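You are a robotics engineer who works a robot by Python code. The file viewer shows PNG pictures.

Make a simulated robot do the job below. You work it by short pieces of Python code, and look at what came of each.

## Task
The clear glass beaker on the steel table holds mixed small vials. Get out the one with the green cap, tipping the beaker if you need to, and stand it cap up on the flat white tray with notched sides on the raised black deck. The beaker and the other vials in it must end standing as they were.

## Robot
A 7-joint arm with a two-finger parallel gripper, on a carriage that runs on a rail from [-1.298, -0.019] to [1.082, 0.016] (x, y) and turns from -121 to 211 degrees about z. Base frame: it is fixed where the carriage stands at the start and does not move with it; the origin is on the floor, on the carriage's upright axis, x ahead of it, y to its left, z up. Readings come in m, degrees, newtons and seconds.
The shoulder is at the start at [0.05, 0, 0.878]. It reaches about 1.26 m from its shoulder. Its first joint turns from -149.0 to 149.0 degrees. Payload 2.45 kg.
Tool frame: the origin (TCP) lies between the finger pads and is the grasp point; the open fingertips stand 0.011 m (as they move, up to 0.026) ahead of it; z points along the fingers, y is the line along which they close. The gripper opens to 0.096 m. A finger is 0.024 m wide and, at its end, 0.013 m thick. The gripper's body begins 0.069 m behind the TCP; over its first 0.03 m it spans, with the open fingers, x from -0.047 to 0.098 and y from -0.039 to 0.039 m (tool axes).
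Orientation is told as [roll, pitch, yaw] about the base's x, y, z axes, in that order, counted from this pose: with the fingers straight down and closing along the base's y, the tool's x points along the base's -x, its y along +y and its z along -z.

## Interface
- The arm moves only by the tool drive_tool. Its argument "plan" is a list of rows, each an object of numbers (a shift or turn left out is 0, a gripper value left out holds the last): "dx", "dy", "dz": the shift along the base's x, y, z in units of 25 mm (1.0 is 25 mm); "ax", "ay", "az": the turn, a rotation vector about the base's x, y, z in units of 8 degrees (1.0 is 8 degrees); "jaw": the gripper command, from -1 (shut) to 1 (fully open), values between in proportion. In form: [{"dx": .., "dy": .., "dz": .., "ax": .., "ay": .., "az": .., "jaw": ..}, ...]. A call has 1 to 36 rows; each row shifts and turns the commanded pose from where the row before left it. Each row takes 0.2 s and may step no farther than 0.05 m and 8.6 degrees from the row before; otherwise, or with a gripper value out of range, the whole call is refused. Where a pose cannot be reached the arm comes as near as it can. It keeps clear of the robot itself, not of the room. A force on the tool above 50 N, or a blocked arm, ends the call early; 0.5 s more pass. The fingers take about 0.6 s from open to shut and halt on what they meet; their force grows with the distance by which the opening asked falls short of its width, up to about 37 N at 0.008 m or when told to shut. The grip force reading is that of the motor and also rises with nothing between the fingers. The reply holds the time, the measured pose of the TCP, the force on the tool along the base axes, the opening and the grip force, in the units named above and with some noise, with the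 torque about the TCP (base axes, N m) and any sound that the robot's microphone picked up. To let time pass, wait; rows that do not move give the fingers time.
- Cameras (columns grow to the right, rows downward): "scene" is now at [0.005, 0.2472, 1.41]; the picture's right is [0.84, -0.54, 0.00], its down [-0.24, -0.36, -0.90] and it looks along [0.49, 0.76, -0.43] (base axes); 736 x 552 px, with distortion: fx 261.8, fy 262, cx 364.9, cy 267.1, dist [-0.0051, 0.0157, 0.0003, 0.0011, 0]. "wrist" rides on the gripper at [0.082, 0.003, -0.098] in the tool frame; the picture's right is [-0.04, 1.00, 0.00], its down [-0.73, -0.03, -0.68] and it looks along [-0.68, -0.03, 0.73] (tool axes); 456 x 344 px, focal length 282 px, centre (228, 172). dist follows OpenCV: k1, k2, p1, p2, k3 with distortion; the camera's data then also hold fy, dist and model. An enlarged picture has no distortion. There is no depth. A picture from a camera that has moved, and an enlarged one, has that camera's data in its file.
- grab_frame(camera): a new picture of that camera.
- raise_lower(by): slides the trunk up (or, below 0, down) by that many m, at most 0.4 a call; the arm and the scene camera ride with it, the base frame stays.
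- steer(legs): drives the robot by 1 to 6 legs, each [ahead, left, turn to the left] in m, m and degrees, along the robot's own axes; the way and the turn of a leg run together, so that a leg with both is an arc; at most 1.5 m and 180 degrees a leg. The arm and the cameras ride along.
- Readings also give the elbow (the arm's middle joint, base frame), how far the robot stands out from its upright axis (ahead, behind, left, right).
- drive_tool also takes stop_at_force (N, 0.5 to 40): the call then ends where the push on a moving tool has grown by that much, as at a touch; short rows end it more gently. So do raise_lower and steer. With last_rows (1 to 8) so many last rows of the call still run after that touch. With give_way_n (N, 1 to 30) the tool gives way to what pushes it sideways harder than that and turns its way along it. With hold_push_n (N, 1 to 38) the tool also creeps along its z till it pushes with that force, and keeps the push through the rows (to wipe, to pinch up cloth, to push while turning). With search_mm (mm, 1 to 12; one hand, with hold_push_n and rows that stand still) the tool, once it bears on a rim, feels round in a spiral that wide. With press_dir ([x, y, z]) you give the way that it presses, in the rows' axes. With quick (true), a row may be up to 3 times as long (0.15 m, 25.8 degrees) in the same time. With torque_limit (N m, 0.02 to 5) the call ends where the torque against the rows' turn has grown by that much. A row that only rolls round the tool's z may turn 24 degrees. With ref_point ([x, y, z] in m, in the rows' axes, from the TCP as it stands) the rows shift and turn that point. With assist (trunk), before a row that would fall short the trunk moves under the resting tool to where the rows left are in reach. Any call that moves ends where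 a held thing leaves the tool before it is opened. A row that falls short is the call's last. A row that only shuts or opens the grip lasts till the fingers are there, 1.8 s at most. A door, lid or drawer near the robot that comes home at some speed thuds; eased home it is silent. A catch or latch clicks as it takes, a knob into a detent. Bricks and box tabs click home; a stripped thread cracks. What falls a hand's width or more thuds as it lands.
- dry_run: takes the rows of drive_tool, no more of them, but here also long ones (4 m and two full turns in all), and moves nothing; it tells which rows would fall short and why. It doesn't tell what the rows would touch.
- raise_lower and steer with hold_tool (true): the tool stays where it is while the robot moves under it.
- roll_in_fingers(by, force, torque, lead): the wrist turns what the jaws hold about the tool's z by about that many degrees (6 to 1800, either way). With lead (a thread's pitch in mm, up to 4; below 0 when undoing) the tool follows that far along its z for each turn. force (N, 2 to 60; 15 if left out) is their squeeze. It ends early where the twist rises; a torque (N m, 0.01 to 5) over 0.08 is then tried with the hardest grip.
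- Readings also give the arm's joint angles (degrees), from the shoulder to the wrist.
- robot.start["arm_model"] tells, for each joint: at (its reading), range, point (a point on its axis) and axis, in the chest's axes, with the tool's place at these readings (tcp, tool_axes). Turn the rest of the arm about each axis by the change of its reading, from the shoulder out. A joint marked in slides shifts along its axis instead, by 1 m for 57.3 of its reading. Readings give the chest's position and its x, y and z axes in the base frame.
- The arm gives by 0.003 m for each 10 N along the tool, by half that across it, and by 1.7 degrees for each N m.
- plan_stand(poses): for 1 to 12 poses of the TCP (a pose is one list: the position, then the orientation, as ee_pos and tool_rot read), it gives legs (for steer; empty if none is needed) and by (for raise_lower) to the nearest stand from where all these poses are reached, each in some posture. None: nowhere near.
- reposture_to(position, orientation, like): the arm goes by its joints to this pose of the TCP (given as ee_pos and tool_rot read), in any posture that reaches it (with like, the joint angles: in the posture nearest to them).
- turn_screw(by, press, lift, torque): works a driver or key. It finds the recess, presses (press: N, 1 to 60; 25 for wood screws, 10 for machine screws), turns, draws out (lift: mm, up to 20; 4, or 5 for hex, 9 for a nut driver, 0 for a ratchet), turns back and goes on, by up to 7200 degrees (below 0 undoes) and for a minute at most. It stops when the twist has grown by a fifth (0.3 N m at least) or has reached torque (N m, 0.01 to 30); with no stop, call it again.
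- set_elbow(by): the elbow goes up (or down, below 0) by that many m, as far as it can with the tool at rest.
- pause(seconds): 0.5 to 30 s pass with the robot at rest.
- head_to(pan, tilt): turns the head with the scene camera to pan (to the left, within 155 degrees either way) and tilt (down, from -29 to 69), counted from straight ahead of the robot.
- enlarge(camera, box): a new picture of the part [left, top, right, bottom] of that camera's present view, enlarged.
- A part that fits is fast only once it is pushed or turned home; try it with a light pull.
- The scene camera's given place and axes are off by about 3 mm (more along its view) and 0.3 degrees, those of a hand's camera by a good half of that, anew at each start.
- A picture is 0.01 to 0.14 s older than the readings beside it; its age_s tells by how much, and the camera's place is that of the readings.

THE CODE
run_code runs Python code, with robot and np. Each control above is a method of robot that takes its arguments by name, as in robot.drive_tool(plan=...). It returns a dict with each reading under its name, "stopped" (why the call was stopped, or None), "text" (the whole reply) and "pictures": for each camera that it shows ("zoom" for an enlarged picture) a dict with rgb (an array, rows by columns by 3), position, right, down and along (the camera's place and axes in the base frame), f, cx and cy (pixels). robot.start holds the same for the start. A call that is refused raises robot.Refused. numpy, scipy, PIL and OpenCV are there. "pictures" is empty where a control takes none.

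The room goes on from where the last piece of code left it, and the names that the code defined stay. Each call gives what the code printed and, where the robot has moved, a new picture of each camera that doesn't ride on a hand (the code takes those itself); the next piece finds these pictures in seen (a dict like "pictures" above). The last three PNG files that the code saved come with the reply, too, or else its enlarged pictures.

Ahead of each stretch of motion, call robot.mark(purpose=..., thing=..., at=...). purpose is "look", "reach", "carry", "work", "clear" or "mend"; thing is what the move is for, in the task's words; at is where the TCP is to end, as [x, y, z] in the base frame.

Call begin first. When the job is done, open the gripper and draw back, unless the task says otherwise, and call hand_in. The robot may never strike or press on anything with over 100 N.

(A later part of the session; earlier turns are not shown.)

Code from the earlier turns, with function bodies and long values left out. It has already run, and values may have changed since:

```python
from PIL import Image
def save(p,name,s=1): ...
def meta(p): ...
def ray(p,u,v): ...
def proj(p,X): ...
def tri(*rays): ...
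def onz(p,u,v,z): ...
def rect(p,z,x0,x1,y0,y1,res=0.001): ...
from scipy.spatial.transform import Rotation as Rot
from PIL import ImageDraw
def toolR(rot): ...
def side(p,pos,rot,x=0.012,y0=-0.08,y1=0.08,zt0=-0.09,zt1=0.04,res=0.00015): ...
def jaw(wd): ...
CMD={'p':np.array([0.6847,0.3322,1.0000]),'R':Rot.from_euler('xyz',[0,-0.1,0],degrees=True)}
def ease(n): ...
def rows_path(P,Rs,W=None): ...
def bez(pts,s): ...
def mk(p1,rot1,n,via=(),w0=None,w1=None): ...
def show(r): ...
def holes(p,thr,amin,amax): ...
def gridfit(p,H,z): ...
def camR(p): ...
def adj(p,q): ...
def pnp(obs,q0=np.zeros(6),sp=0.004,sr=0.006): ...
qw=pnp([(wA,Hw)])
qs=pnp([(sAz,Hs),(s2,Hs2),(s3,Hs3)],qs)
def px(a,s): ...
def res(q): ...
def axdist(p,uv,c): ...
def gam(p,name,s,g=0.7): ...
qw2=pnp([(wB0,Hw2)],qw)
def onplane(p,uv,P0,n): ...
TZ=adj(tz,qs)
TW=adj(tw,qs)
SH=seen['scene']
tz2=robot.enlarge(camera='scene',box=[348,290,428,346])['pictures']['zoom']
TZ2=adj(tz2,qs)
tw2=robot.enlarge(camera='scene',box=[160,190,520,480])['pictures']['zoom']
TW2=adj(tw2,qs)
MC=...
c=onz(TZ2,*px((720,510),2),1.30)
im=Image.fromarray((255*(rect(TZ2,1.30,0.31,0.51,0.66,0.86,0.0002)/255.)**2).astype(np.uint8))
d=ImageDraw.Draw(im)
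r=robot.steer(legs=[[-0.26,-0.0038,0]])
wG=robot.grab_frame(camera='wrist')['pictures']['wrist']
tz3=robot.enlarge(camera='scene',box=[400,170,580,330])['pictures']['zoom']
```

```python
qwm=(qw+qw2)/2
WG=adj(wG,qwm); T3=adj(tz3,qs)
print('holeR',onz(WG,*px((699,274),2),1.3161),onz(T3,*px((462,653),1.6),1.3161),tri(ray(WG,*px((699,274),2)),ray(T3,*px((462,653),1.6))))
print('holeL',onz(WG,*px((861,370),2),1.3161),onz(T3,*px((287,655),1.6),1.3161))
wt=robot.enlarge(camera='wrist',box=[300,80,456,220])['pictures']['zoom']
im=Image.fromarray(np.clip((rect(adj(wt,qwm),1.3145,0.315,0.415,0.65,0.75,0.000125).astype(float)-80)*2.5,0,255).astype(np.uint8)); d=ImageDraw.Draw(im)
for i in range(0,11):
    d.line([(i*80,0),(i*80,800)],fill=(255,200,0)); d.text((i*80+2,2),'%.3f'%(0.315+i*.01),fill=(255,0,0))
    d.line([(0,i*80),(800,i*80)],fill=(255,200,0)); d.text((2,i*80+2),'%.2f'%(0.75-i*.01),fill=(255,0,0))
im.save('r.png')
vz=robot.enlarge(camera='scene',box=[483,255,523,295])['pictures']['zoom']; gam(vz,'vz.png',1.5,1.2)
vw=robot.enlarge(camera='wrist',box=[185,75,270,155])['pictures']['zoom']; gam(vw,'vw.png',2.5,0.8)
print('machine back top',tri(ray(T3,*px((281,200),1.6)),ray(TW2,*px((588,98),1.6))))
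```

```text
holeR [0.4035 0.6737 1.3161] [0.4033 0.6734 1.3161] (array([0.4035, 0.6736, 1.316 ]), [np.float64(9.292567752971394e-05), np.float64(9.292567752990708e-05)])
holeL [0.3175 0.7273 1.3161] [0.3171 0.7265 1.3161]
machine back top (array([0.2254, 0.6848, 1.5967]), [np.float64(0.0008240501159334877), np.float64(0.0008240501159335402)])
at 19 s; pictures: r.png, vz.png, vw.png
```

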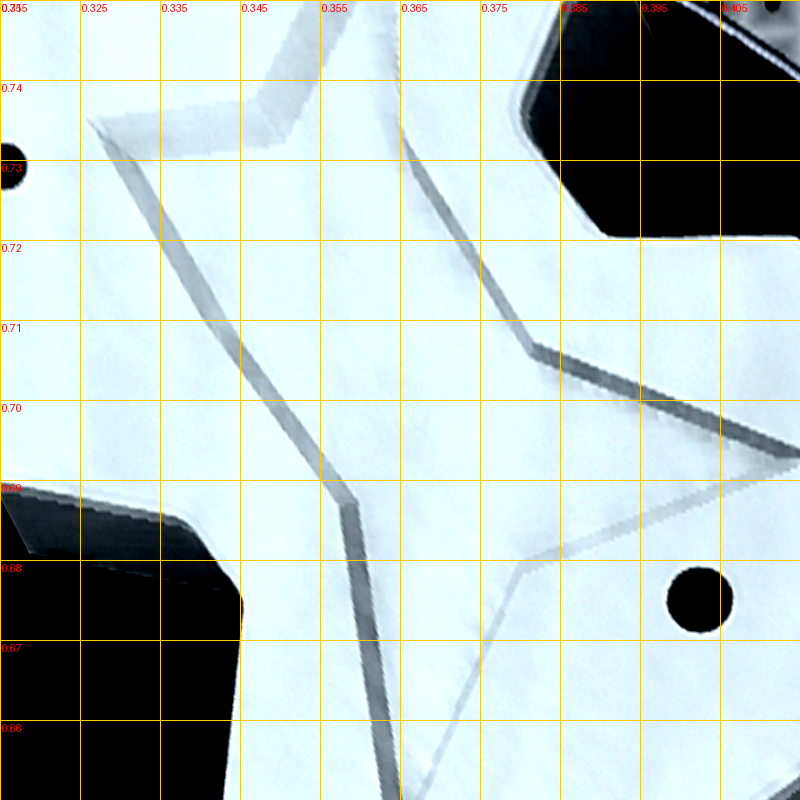

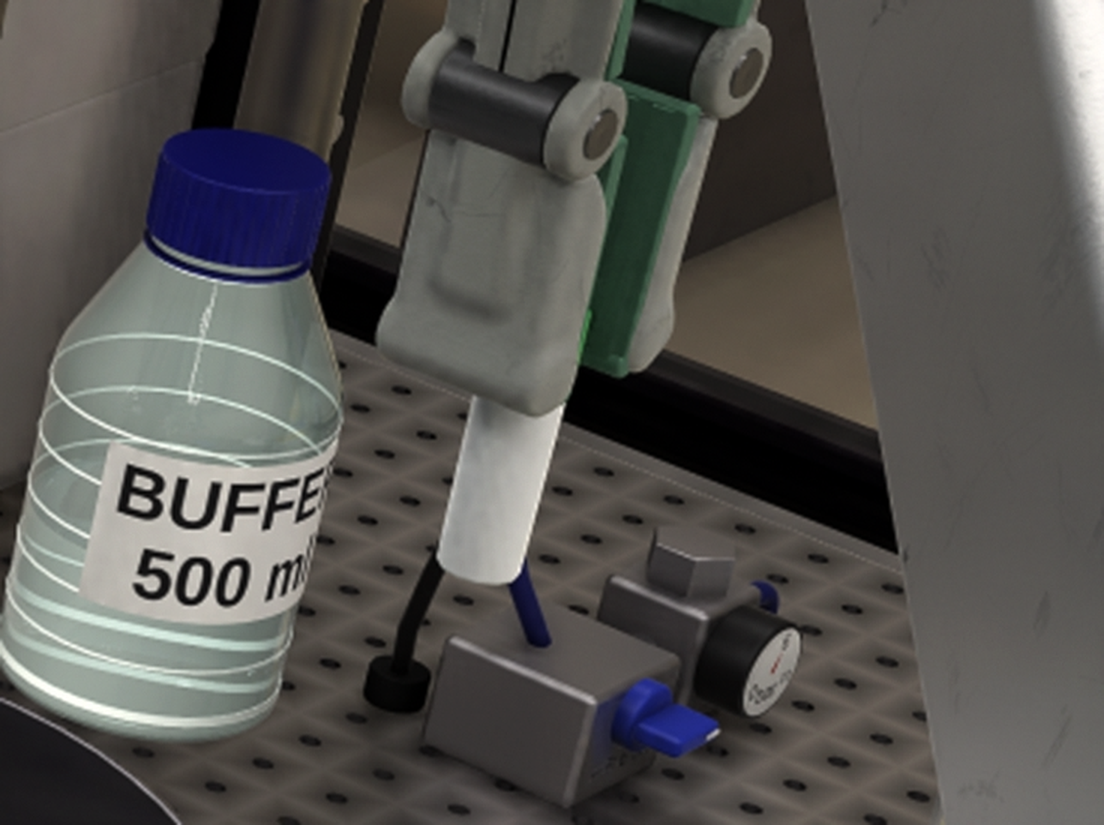

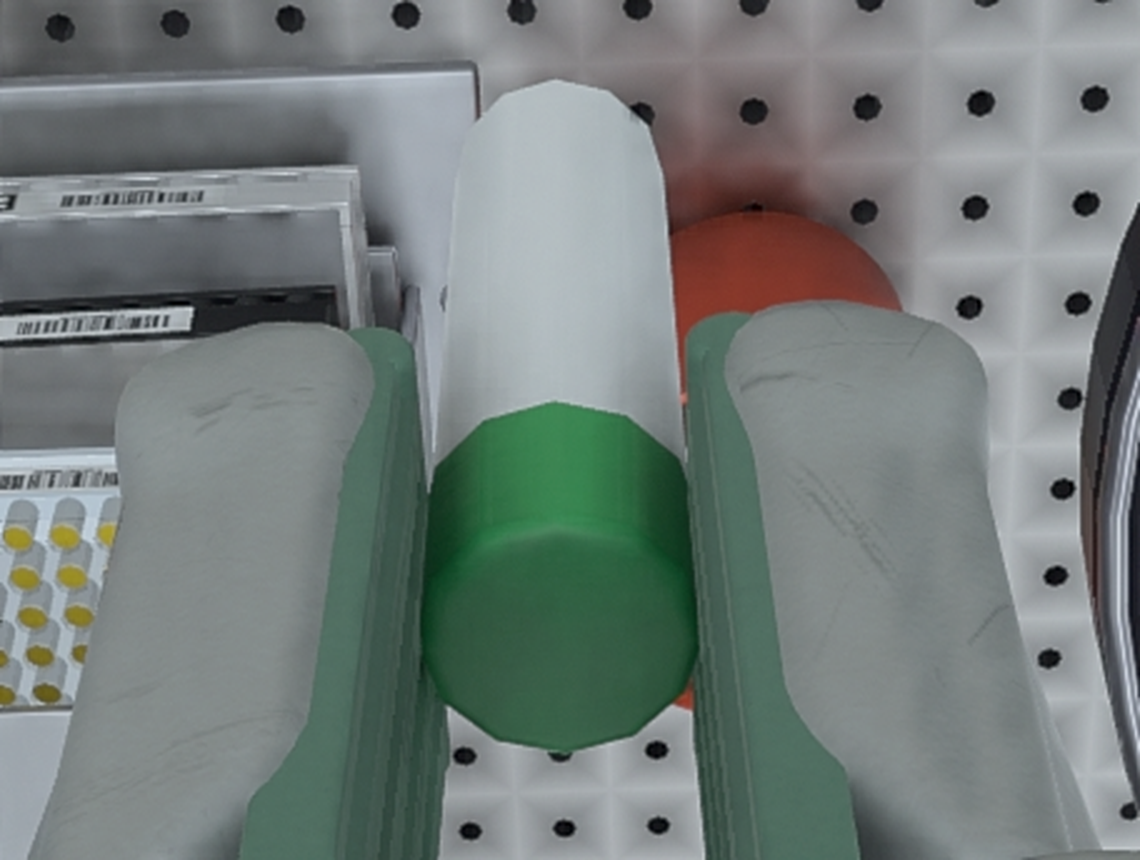

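```python
VZ=adj(vz,qs); VW=adj(vw,qwm)
VB,e=tri(ray(VZ,*px((482,562),1.5)),ray(VW,*px((560,183),2.5))); print('foot',VB,e)
VT=onz(VW,*px((559,638),2.5),VB[2]+0.0445); print('top',VT)
def pl(p,a,b):
    n=np.cross(ray(p,*a)[1],ray(p,*b)[1]); return n/np.linalg.norm(n)
n1=pl(VZ,px((472,398),1.5),px((439,553),1.5)); n2=pl(VZ,px((563,410),1.5),px((525,562),1.5))
print('tilt seen from scene',np.degrees(np.arcsin([n1[2],n2[2]])))
CMD['p']=np.array([0.4944,0.6258,1.3938]); CMD['R']=Rot.from_euler('xyz',[0,0,91.0],degrees=True)
off=VB-CMD['p']; print('off',off)
TG=np.array([0.3665,0.701,1.3143])-off; print('TCP at set down',TG)
rows,p1,R1=mk(TG+[0,0,0.007],[0,0,91.0],13,via=[[0.42,0.669,1.400],[TG[0],TG[1],1.402]])
print(robot.dry_run(plan=rows)['text'])
```

```text
foot [0.4961 0.6247 1.3345] [np.float64(0.0009204088980388414), np.float64(0.0009204088980390018)]
top [0.4959 0.6254 1.379 ]
tilt seen from scene [-1.4321 -0.1521]
off [ 0.0017 -0.0011 -0.0593]
TCP at set down [0.3648 0.7021 1.3736]
every row is in reach
at 19 s; pictures: scene
```

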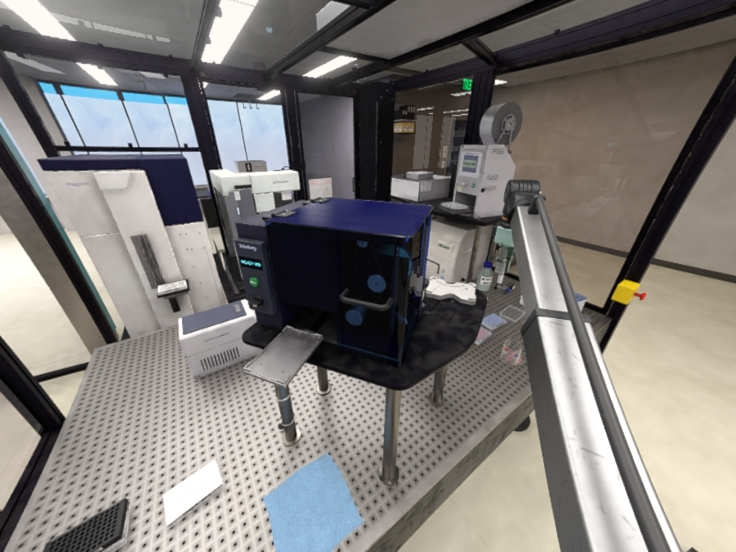

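```python
robot.mark(purpose='carry',thing='vial with the green cap',at=[float(v) for v in TG])
r=robot.drive_tool(plan=rows); show(r); rH=r
if r['stopped'] is None: CMD['p'],CMD['R']=p1,R1
wH=robot.enlarge(camera='wrist',box=[128,10,328,160])['pictures']['zoom']; gam(wH,'w.png',2.5,1.0); print(meta(wH))
sH=robot.enlarge(camera='scene',box=[420,258,484,310])['pictures']['zoom']; gam(sH,'sz.png',1.6,1.6)
```

```text
clock: 21.9
ee_pos: [0.3627, 0.7025, 1.3795]
tool_rot: [-0.2, 0.1, 91.0]
wrist_force: [-0.1, 0.2, 0.0]
ft_torque: [-0.01, 0.0, -0.01]
width: 0.0131
grip_force: 14.2
joint angles: [-51.2, 113.5, 15.2, 15.2, -0.2, -113.5, -40.3]
elbow: [0.3045, 0.6302, 1.5546]
joints allow a turn about the tool's z of: [210.0, -130.0]
trunk travel left (down, up): [-0.707, 0.003]
robot x, y, heading: [-0.259, -0.0092, 0.1]
stands out: [1.554, 1.25, 0.76, 0.218]
chest position: [-0.2599, -0.0034, 1.2024]
chest axes: [[1.0, -0.0041, 0.0], [0.0041, 1.0, 0.0], [0.0, 0.0, 1.0]]
head pan, tilt: [57.1, 25.7]
stopped None
{'position': array([0.3605, 0.6223, 1.48  ]), 'right': array([-0.9998,  0.0191, -0.0019]), 'down': array([0.0128, 0.7356, 0.6772]), 'along': array([ 0.0144,  0.6771, -0.7357]), 'f': 643.9, 'cx': 228.0, 'cy': 370.4, 'age_s': 0.031}
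at 22 s; pictures: scene, w.png, sz.png
```

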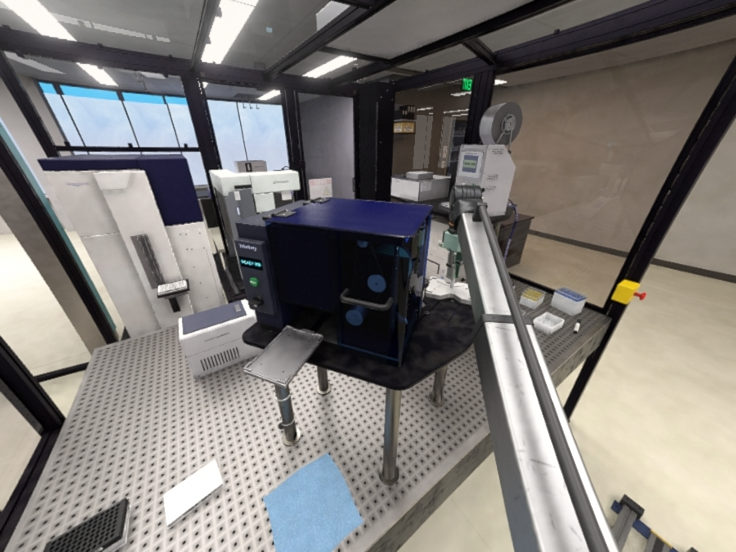

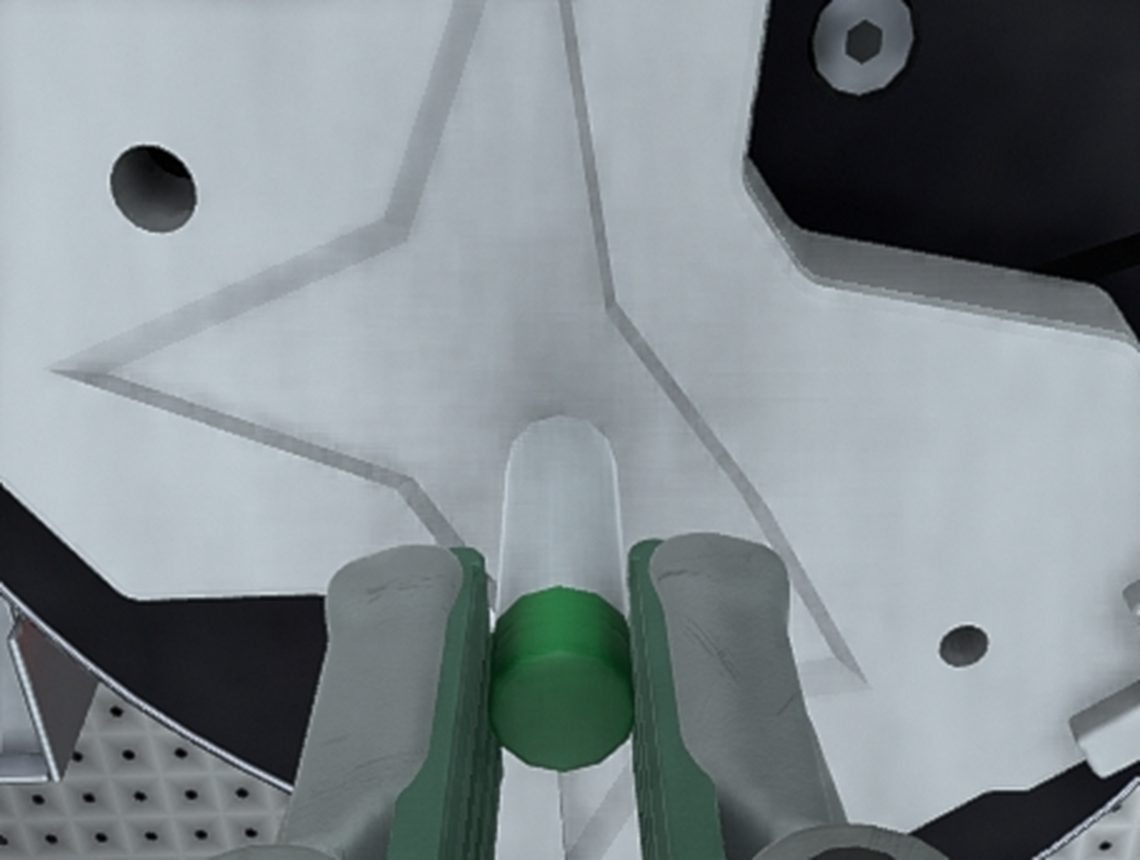

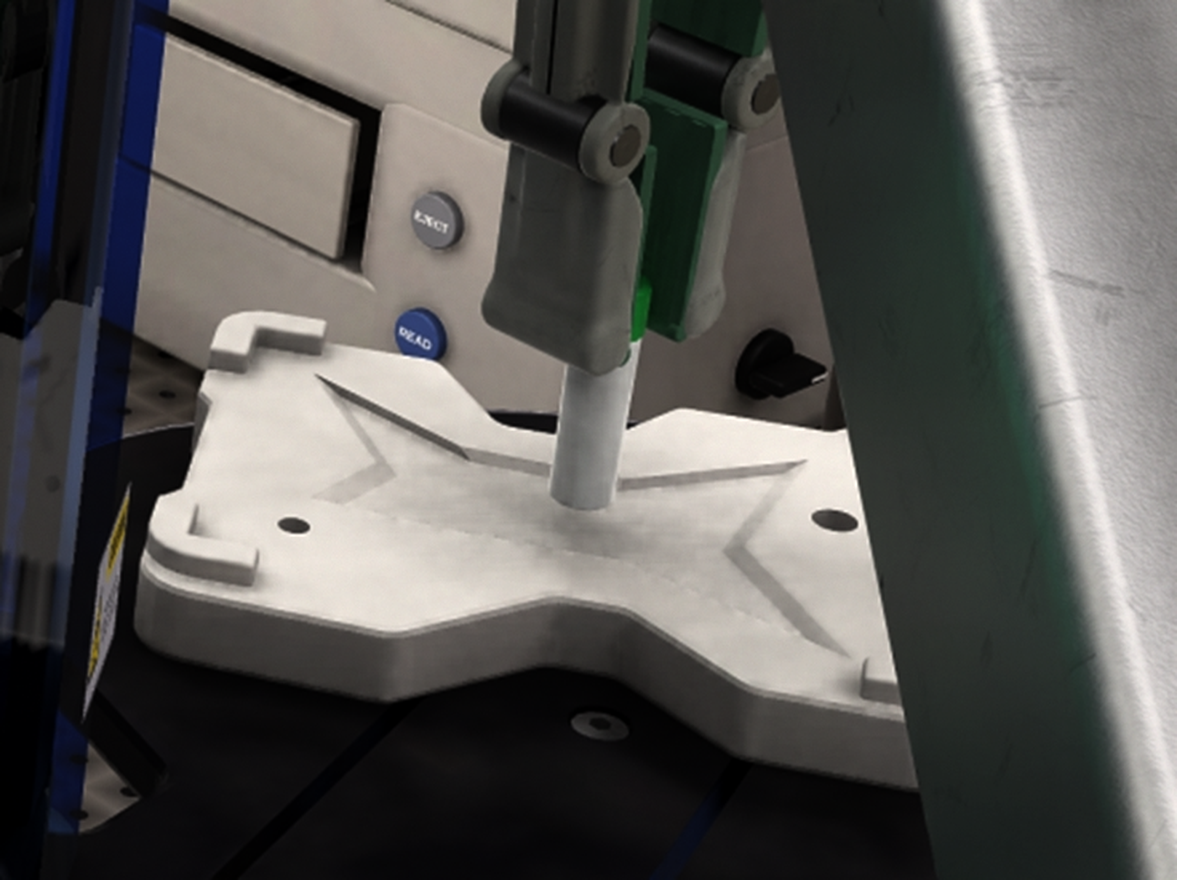

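```python
steps=[(0.0006,-0.0004,-0.0014),(0.0006,-0.0004,-0.0014),(0.0003,-0.0002,-0.001)]+[(0,0,-0.0006)]*9
rows=[dict(dx=a/0.025,dy=b/0.025,dz=c/0.025) for a,b,c in steps]
r=robot.drive_tool(plan=rows,stop_at_force=1.5); show(r); rI=r
wI=robot.enlarge(camera='wrist',box=[128,10,328,160])['pictures']['zoom']; gam(wI,'w.png',2.5,1.0); print(meta(wI))
sI=robot.enlarge(camera='scene',box=[420,258,484,310])['pictures']['zoom']; gam(sI,'sz.png',1.6,1.6)
```

```text
clock: 23.5
ee_pos: [0.3645, 0.7001, 1.3762]
tool_rot: [-0.2, 0.1, 91.0]
wrist_force: [-1.5, 0.9, 0.4]
ft_torque: [-0.02, 0.02, 0.02]
width: 0.0131
grip_force: 13.6
joint angles: [-51.0, 113.3, 15.2, 15.2, -0.2, -113.2, -40.4]
elbow: [0.3064, 0.6292, 1.5515]
joints allow a turn about the tool's z of: [210.0, -130.0]
trunk travel left (down, up): [-0.707, 0.003]
robot x, y, heading: [-0.2589, -0.0092, 0.1]
stands out: [1.554, 1.25, 0.759, 0.218]
chest position: [-0.26, -0.0034, 1.2024]
chest axes: [[1.0, -0.0041, 0.0], [0.0041, 1.0, 0.0], [0.0, 0.0, 1.0]]
head pan, tilt: [57.1, 25.7]
stopped in row 5: the force on the tool changed by as much as was asked; the commanded pose now lies on the row's line, as far along as the tool got
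stopped stopped in row 5: the force on the tool changed by as much as was asked; the commanded pose now lies on the row's line, as far along as the tool got
{'position': array([0.3627, 0.6209, 1.4754]), 'right': array([-0.9998,  0.0198, -0.0022]), 'down': array([0.013 , 0.7349, 0.6782]), 'along': array([ 0.0152,  0.678 , -0.735 ]), 'f': 643.9, 'cx': 228.0, 'cy': 370.4, 'age_s': 0.038}
at 24 s; pictures: scene, w.png, sz.png
```

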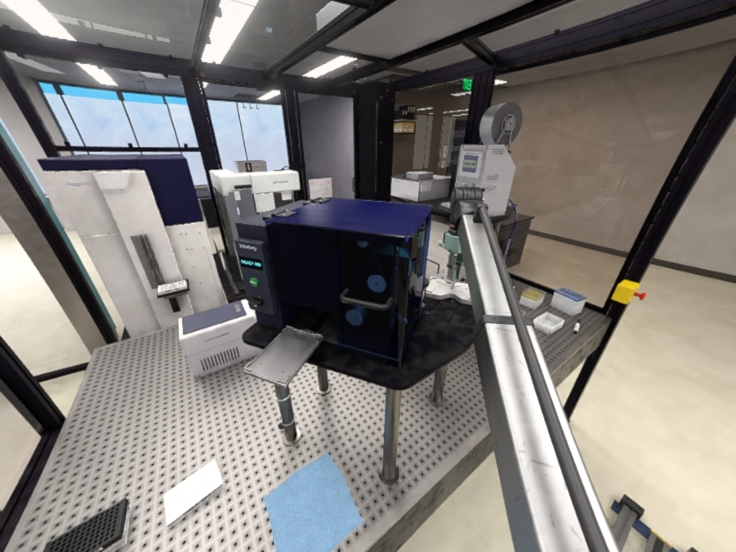

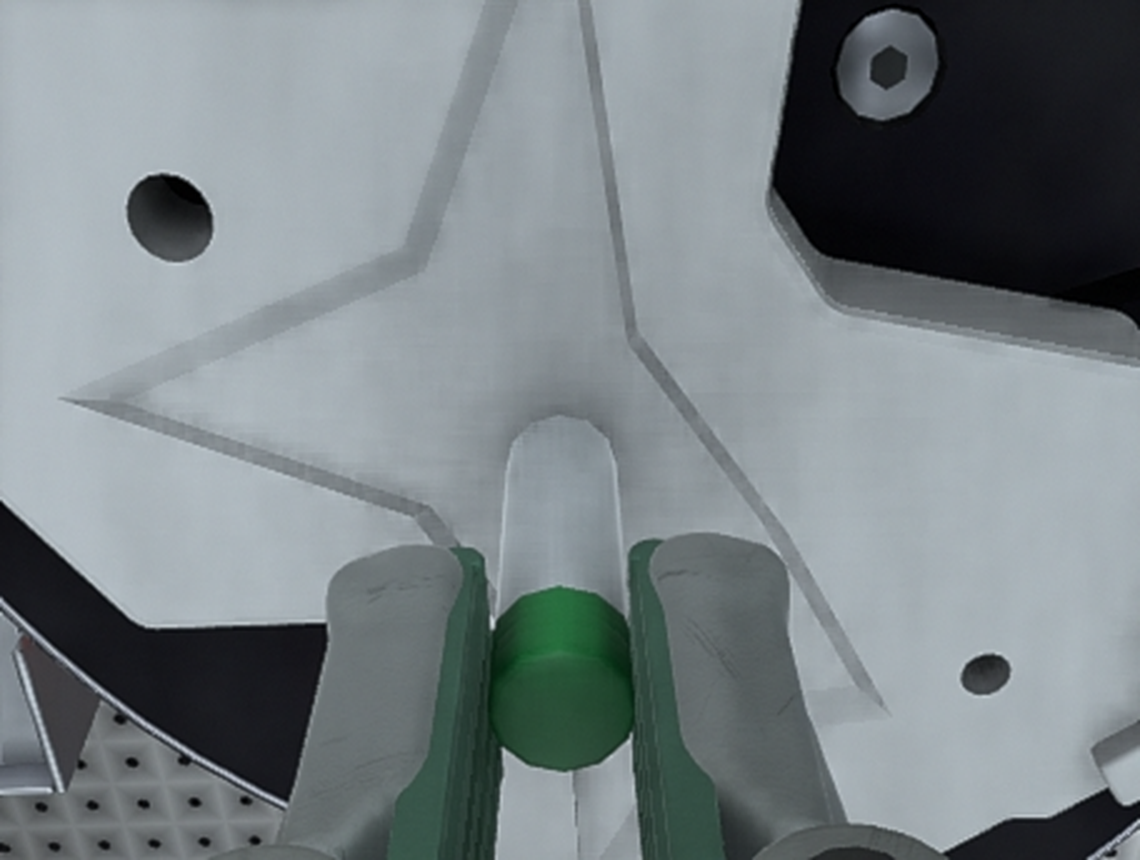

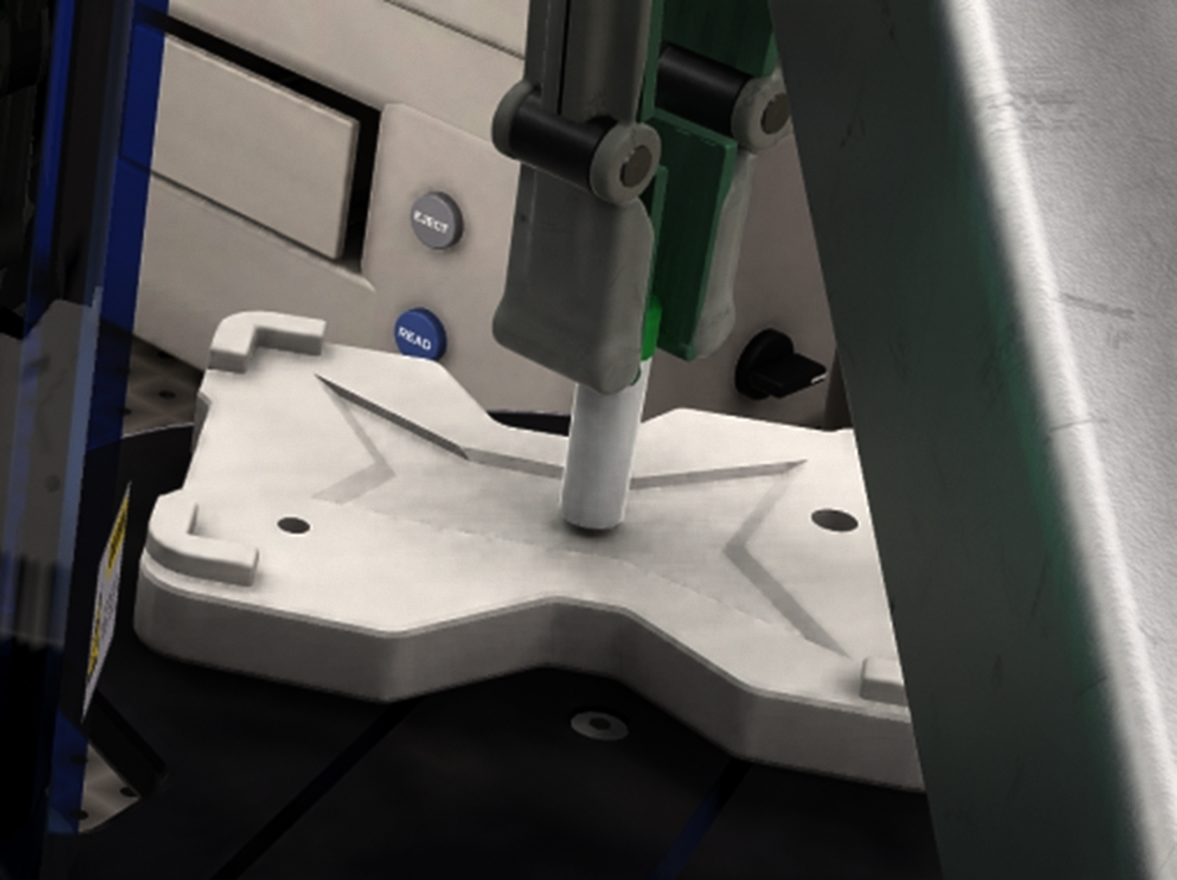

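```python
r=robot.pause(seconds=0.6); show(r)
```

```text
clock: 24.1
ee_pos: [0.3644, 0.7001, 1.3762]
tool_rot: [-0.2, 0.1, 91.0]
wrist_force: [-0.4, -0.2, -0.2]
mean force: [0.32, -0.14, -0.17]
ft_torque: [0.0, 0.0, 0.0]
width: 0.0131
grip_force: 14.7
joint angles: [-51.0, 113.3, 15.2, 15.2, -0.2, -113.2, -40.4]
elbow: [0.3064, 0.6292, 1.5515]
trunk travel left (down, up): [-0.707, 0.003]
robot x, y, heading: [-0.259, -0.0092, 0.1]
stands out: [1.554, 1.25, 0.759, 0.219]
chest position: [-0.26, -0.0034, 1.2024]
chest axes: [[1.0, -0.0041, 0.0], [0.0041, 1.0, 0.0], [0.0, 0.0, 1.0]]
head pan, tilt: [57.1, 25.7]
stopped None
at 24 s; pictures: scene
```

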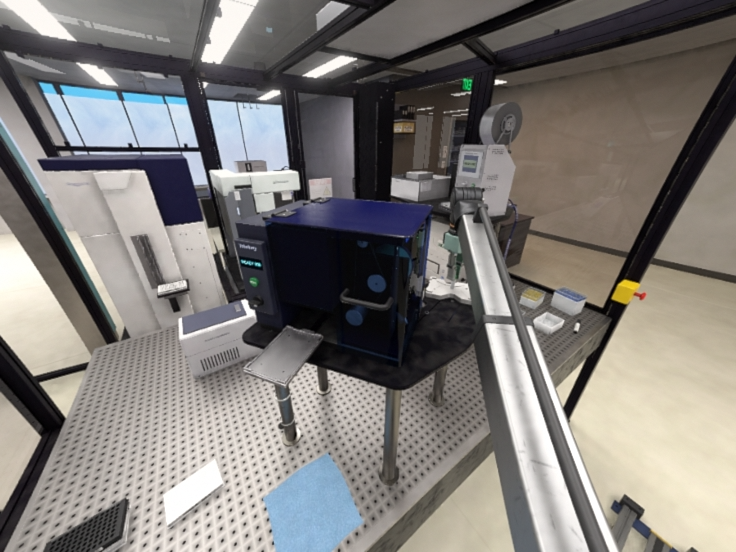

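```python
r=robot.drive_tool(plan=[dict(dz=-0.0004/0.025)]*10,stop_at_force=2.5); show(r); rJ=r
wJ=robot.enlarge(camera='wrist',box=[128,10,328,160])['pictures']['zoom']; gam(wJ,'w.png',2.5,1.0); print(meta(wJ))
sJ=robot.enlarge(camera='scene',box=[420,258,484,310])['pictures']['zoom']; gam(sJ,'sz.png',1.6,1.6)
```

```text
clock: 26.0
ee_pos: [0.3656, 0.7001, 1.3766]
tool_rot: [-0.1, 0.1, 91.0]
wrist_force: [0.1, 0.3, 0.2]
ft_torque: [0.01, -0.01, -0.01]
width: 0.0131
grip_force: 14.1
joint angles: [-51.0, 113.2, 15.2, 15.2, -0.2, -113.2, -40.5]
elbow: [0.3043, 0.63, 1.5546]
joints allow a turn about the tool's z of: [210.0, -130.0]
trunk travel left (down, up): [-0.707, 0.003]
robot x, y, heading: [-0.259, -0.0092, 0.1]
stands out: [1.554, 1.25, 0.759, 0.219]
chest position: [-0.26, -0.0035, 1.2024]
chest axes: [[1.0, -0.004, 0.0], [0.004, 1.0, 0.0], [0.0, 0.0, 1.0]]
head pan, tilt: [57.1, 25.7]
stopped in row 7: the force on the tool changed by as much as was asked; the commanded pose now lies on the row's line, as far along as the tool got
stopped stopped in row 7: the force on the tool changed by as much as was asked; the commanded pose now lies on the row's line, as far along as the tool got
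{'position': array([0.3623, 0.6206, 1.4763]), 'right': array([-0.9998,  0.0206, -0.0018]), 'down': array([0.0139, 0.735 , 0.6778]), 'along': array([ 0.0152,  0.6777, -0.7353]), 'f': 643.9, 'cx': 228.0, 'cy': 370.4, 'age_s': 0.031}
at 26 s; pictures: scene, w.png, sz.png
```

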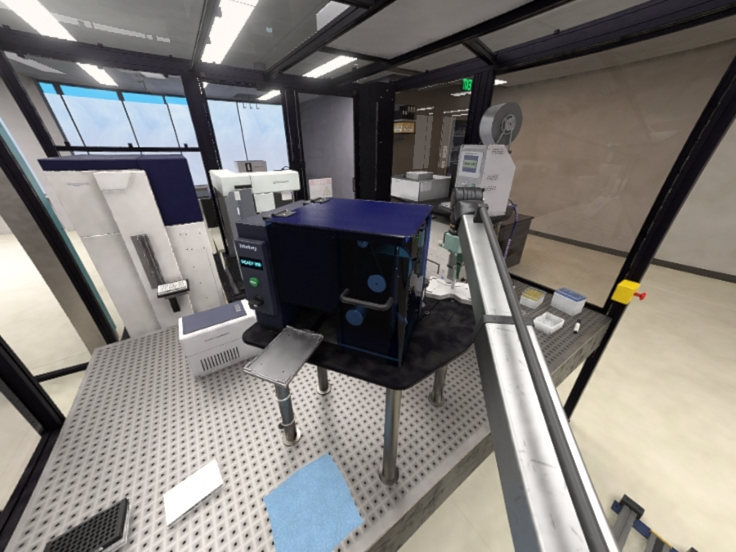

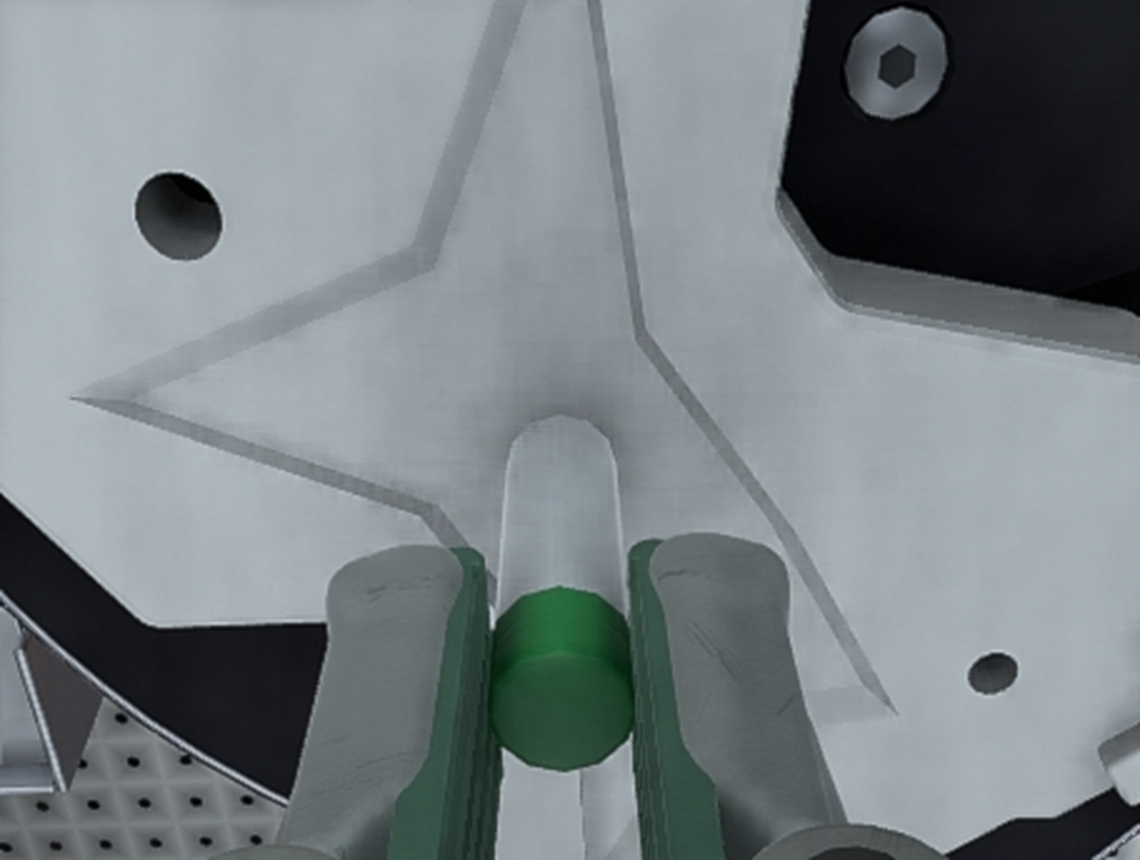

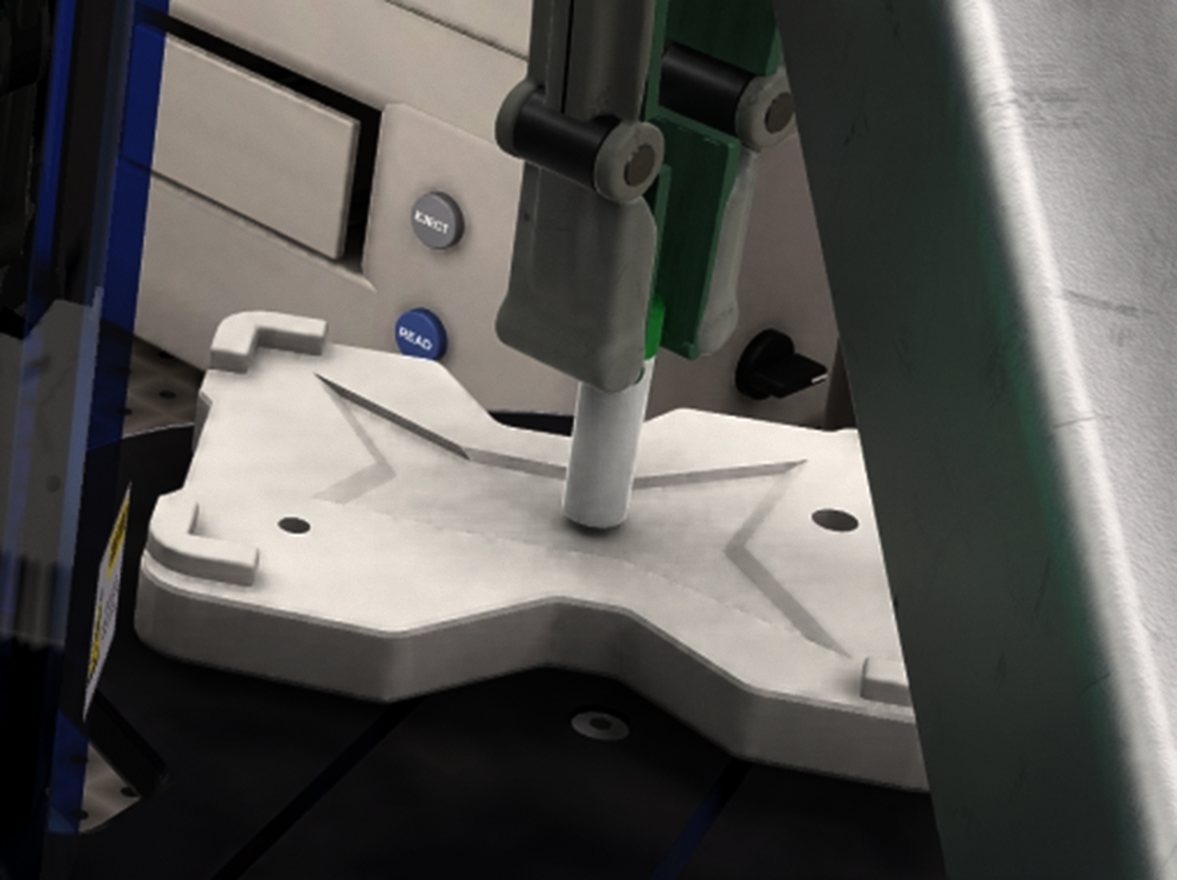

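```python
r=robot.drive_tool(plan=[dict(dz=-0.0005/0.025)]*2+[dict(dz=0)]*3); show(r); rK=r
wK=robot.enlarge(camera='wrist',box=[128,10,328,160])['pictures']['zoom']; gam(wK,'w.png',2.5,1.0); print(meta(wK))
sK=robot.enlarge(camera='scene',box=[420,258,484,310])['pictures']['zoom']; gam(sK,'sz.png',1.6,1.6)
```

```text
clock: 27.0
ee_pos: [0.3651, 0.7007, 1.3768]
tool_rot: [-0.2, 0.1, 91.0]
wrist_force: [0.9, -1.9, 2.2]
mean force: [0.58, -0.35, 2.87]
ft_torque: [-0.02, 0.02, 0.0]
width: 0.0131
grip_force: 14.4
joint angles: [-51.1, 113.2, 15.2, 15.2, -0.3, -113.2, -40.4]
elbow: [0.3066, 0.6292, 1.5545]
joints allow a turn about the tool's z of: [210.0, -130.0]
trunk travel left (down, up): [-0.707, 0.003]
robot x, y, heading: [-0.2589, -0.0092, 0.1]
stands out: [1.554, 1.25, 0.759, 0.219]
chest position: [-0.26, -0.0036, 1.2025]
chest axes: [[1.0, -0.0041, 0.0001], [0.0041, 1.0, 0.0002], [-0.0001, -0.0002, 1.0]]
head pan, tilt: [57.1, 25.7]
stopped None
{'position': array([0.3625, 0.6203, 1.4754]), 'right': array([-0.9998,  0.02  , -0.004 ]), 'down': array([0.012 , 0.7353, 0.6776]), 'along': array([ 0.0165,  0.6774, -0.7354]), 'f': 643.9, 'cx': 228.0, 'cy': 370.4, 'age_s': 0.019}
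at 27 s; pictures: scene, w.png, sz.png
```

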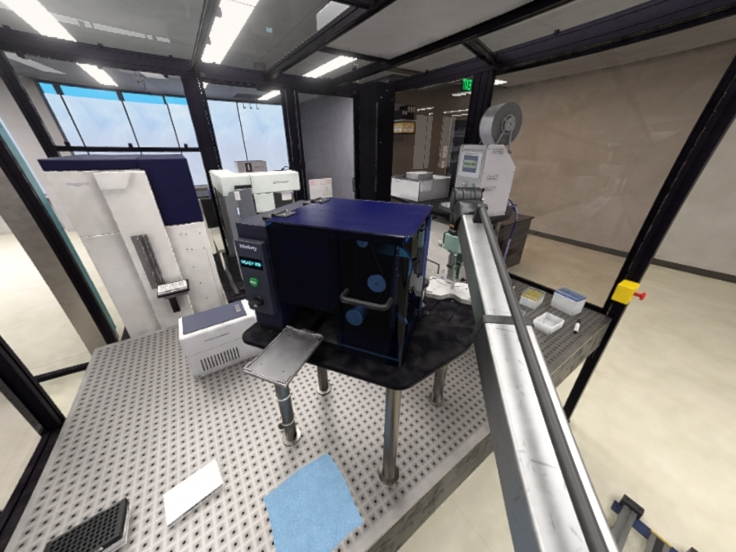

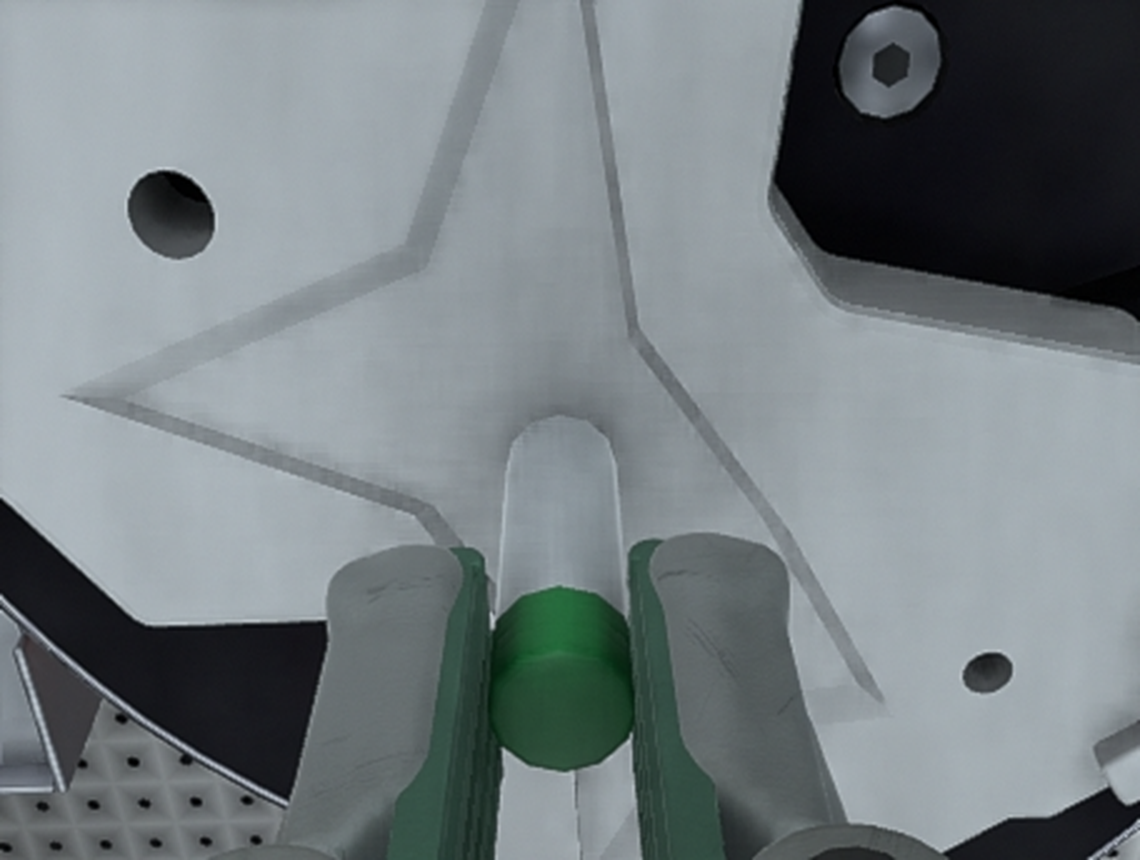

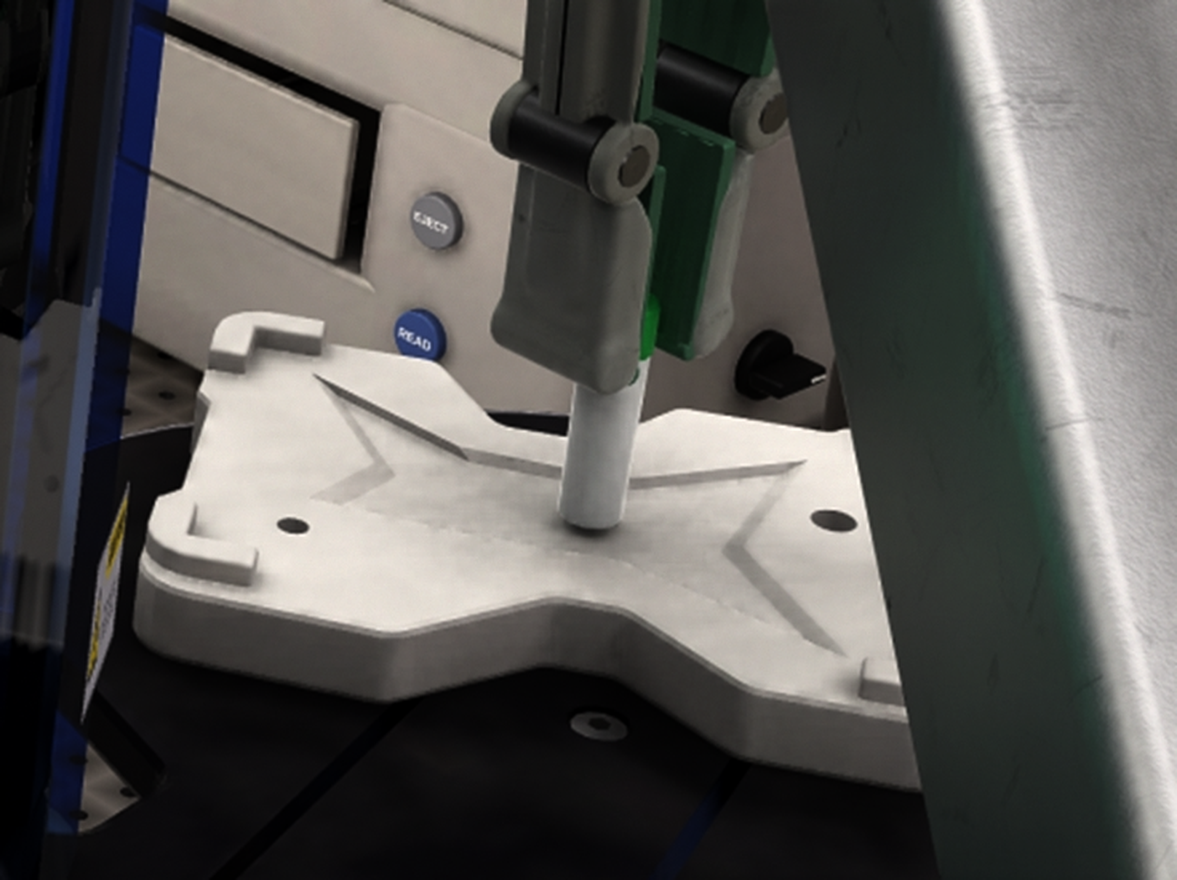

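```python
robot.mark(purpose='clear',thing='vial with the green cap',at=[0.365,0.7005,1.376])
r=robot.drive_tool(plan=[dict(jaw=jaw(x)) for x in (0.0135,0.018,0.028,0.042)]); show(r); rL=r
wL2=robot.enlarge(camera='wrist',box=[128,10,328,160])['pictures']['zoom']; gam(wL2,'w.png',2.5,1.0)
sL=robot.enlarge(camera='scene',box=[420,258,484,310])['pictures']['zoom']; gam(sL,'sz.png',1.6,1.3)
CMD['p']=np.array([0.365,0.7005,1.3755])
# retreat: straight up first, then an arc off the deck
def path_up_out(n=16):
    P=[];W=[]
    for i in range(n+1):
        a=min(i/6,1); a=a*a*(3-2*a); b=max((i-4)/(n-4),0); b=b*b*(3-2*b)
        xy=bez([CMD['p'][:2],[0.47,0.625],[0.56,0.52]],b)
        P.append(np.r_[xy,CMD['p'][2]+0.028*a+0.012*b]); W.append(0.042+(0.096-0.042)*min(i/9,1))
    return P,W
P,W=path_up_out(); rows=rows_path(P,[CMD['R']]*len(P),W)
print(robot.dry_run(plan=rows)['text'])
```

```text
clock: 29.0
ee_pos: [0.3651, 0.7005, 1.3745]
tool_rot: [-0.2, 0.0, 91.1]
wrist_force: [0.0, -0.8, -0.3]
mean force: [0.02, -0.15, 0.64]
ft_torque: [0.01, 0.04, -0.01]
width: 0.0422
grip_force: 0.1
joint angles: [-51.1, 113.2, 15.2, 15.2, -0.3, -113.1, -40.4]
elbow: [0.3037, 0.6289, 1.5533]
joints allow a turn about the tool's z of: [210.0, -130.0]
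trunk travel left (down, up): [-0.707, 0.003]
robot x, y, heading: [-0.259, -0.0092, 0.1]
stands out: [1.554, 1.25, 0.76, 0.218]
chest position: [-0.26, -0.0034, 1.2024]
chest axes: [[1.0, -0.0041, 0.0], [0.0041, 1.0, 0.0], [0.0, 0.0, 1.0]]
head pan, tilt: [57.1, 25.7]
stopped None
every row is in reach
at 29 s; pictures: scene, w.png, sz.png
```

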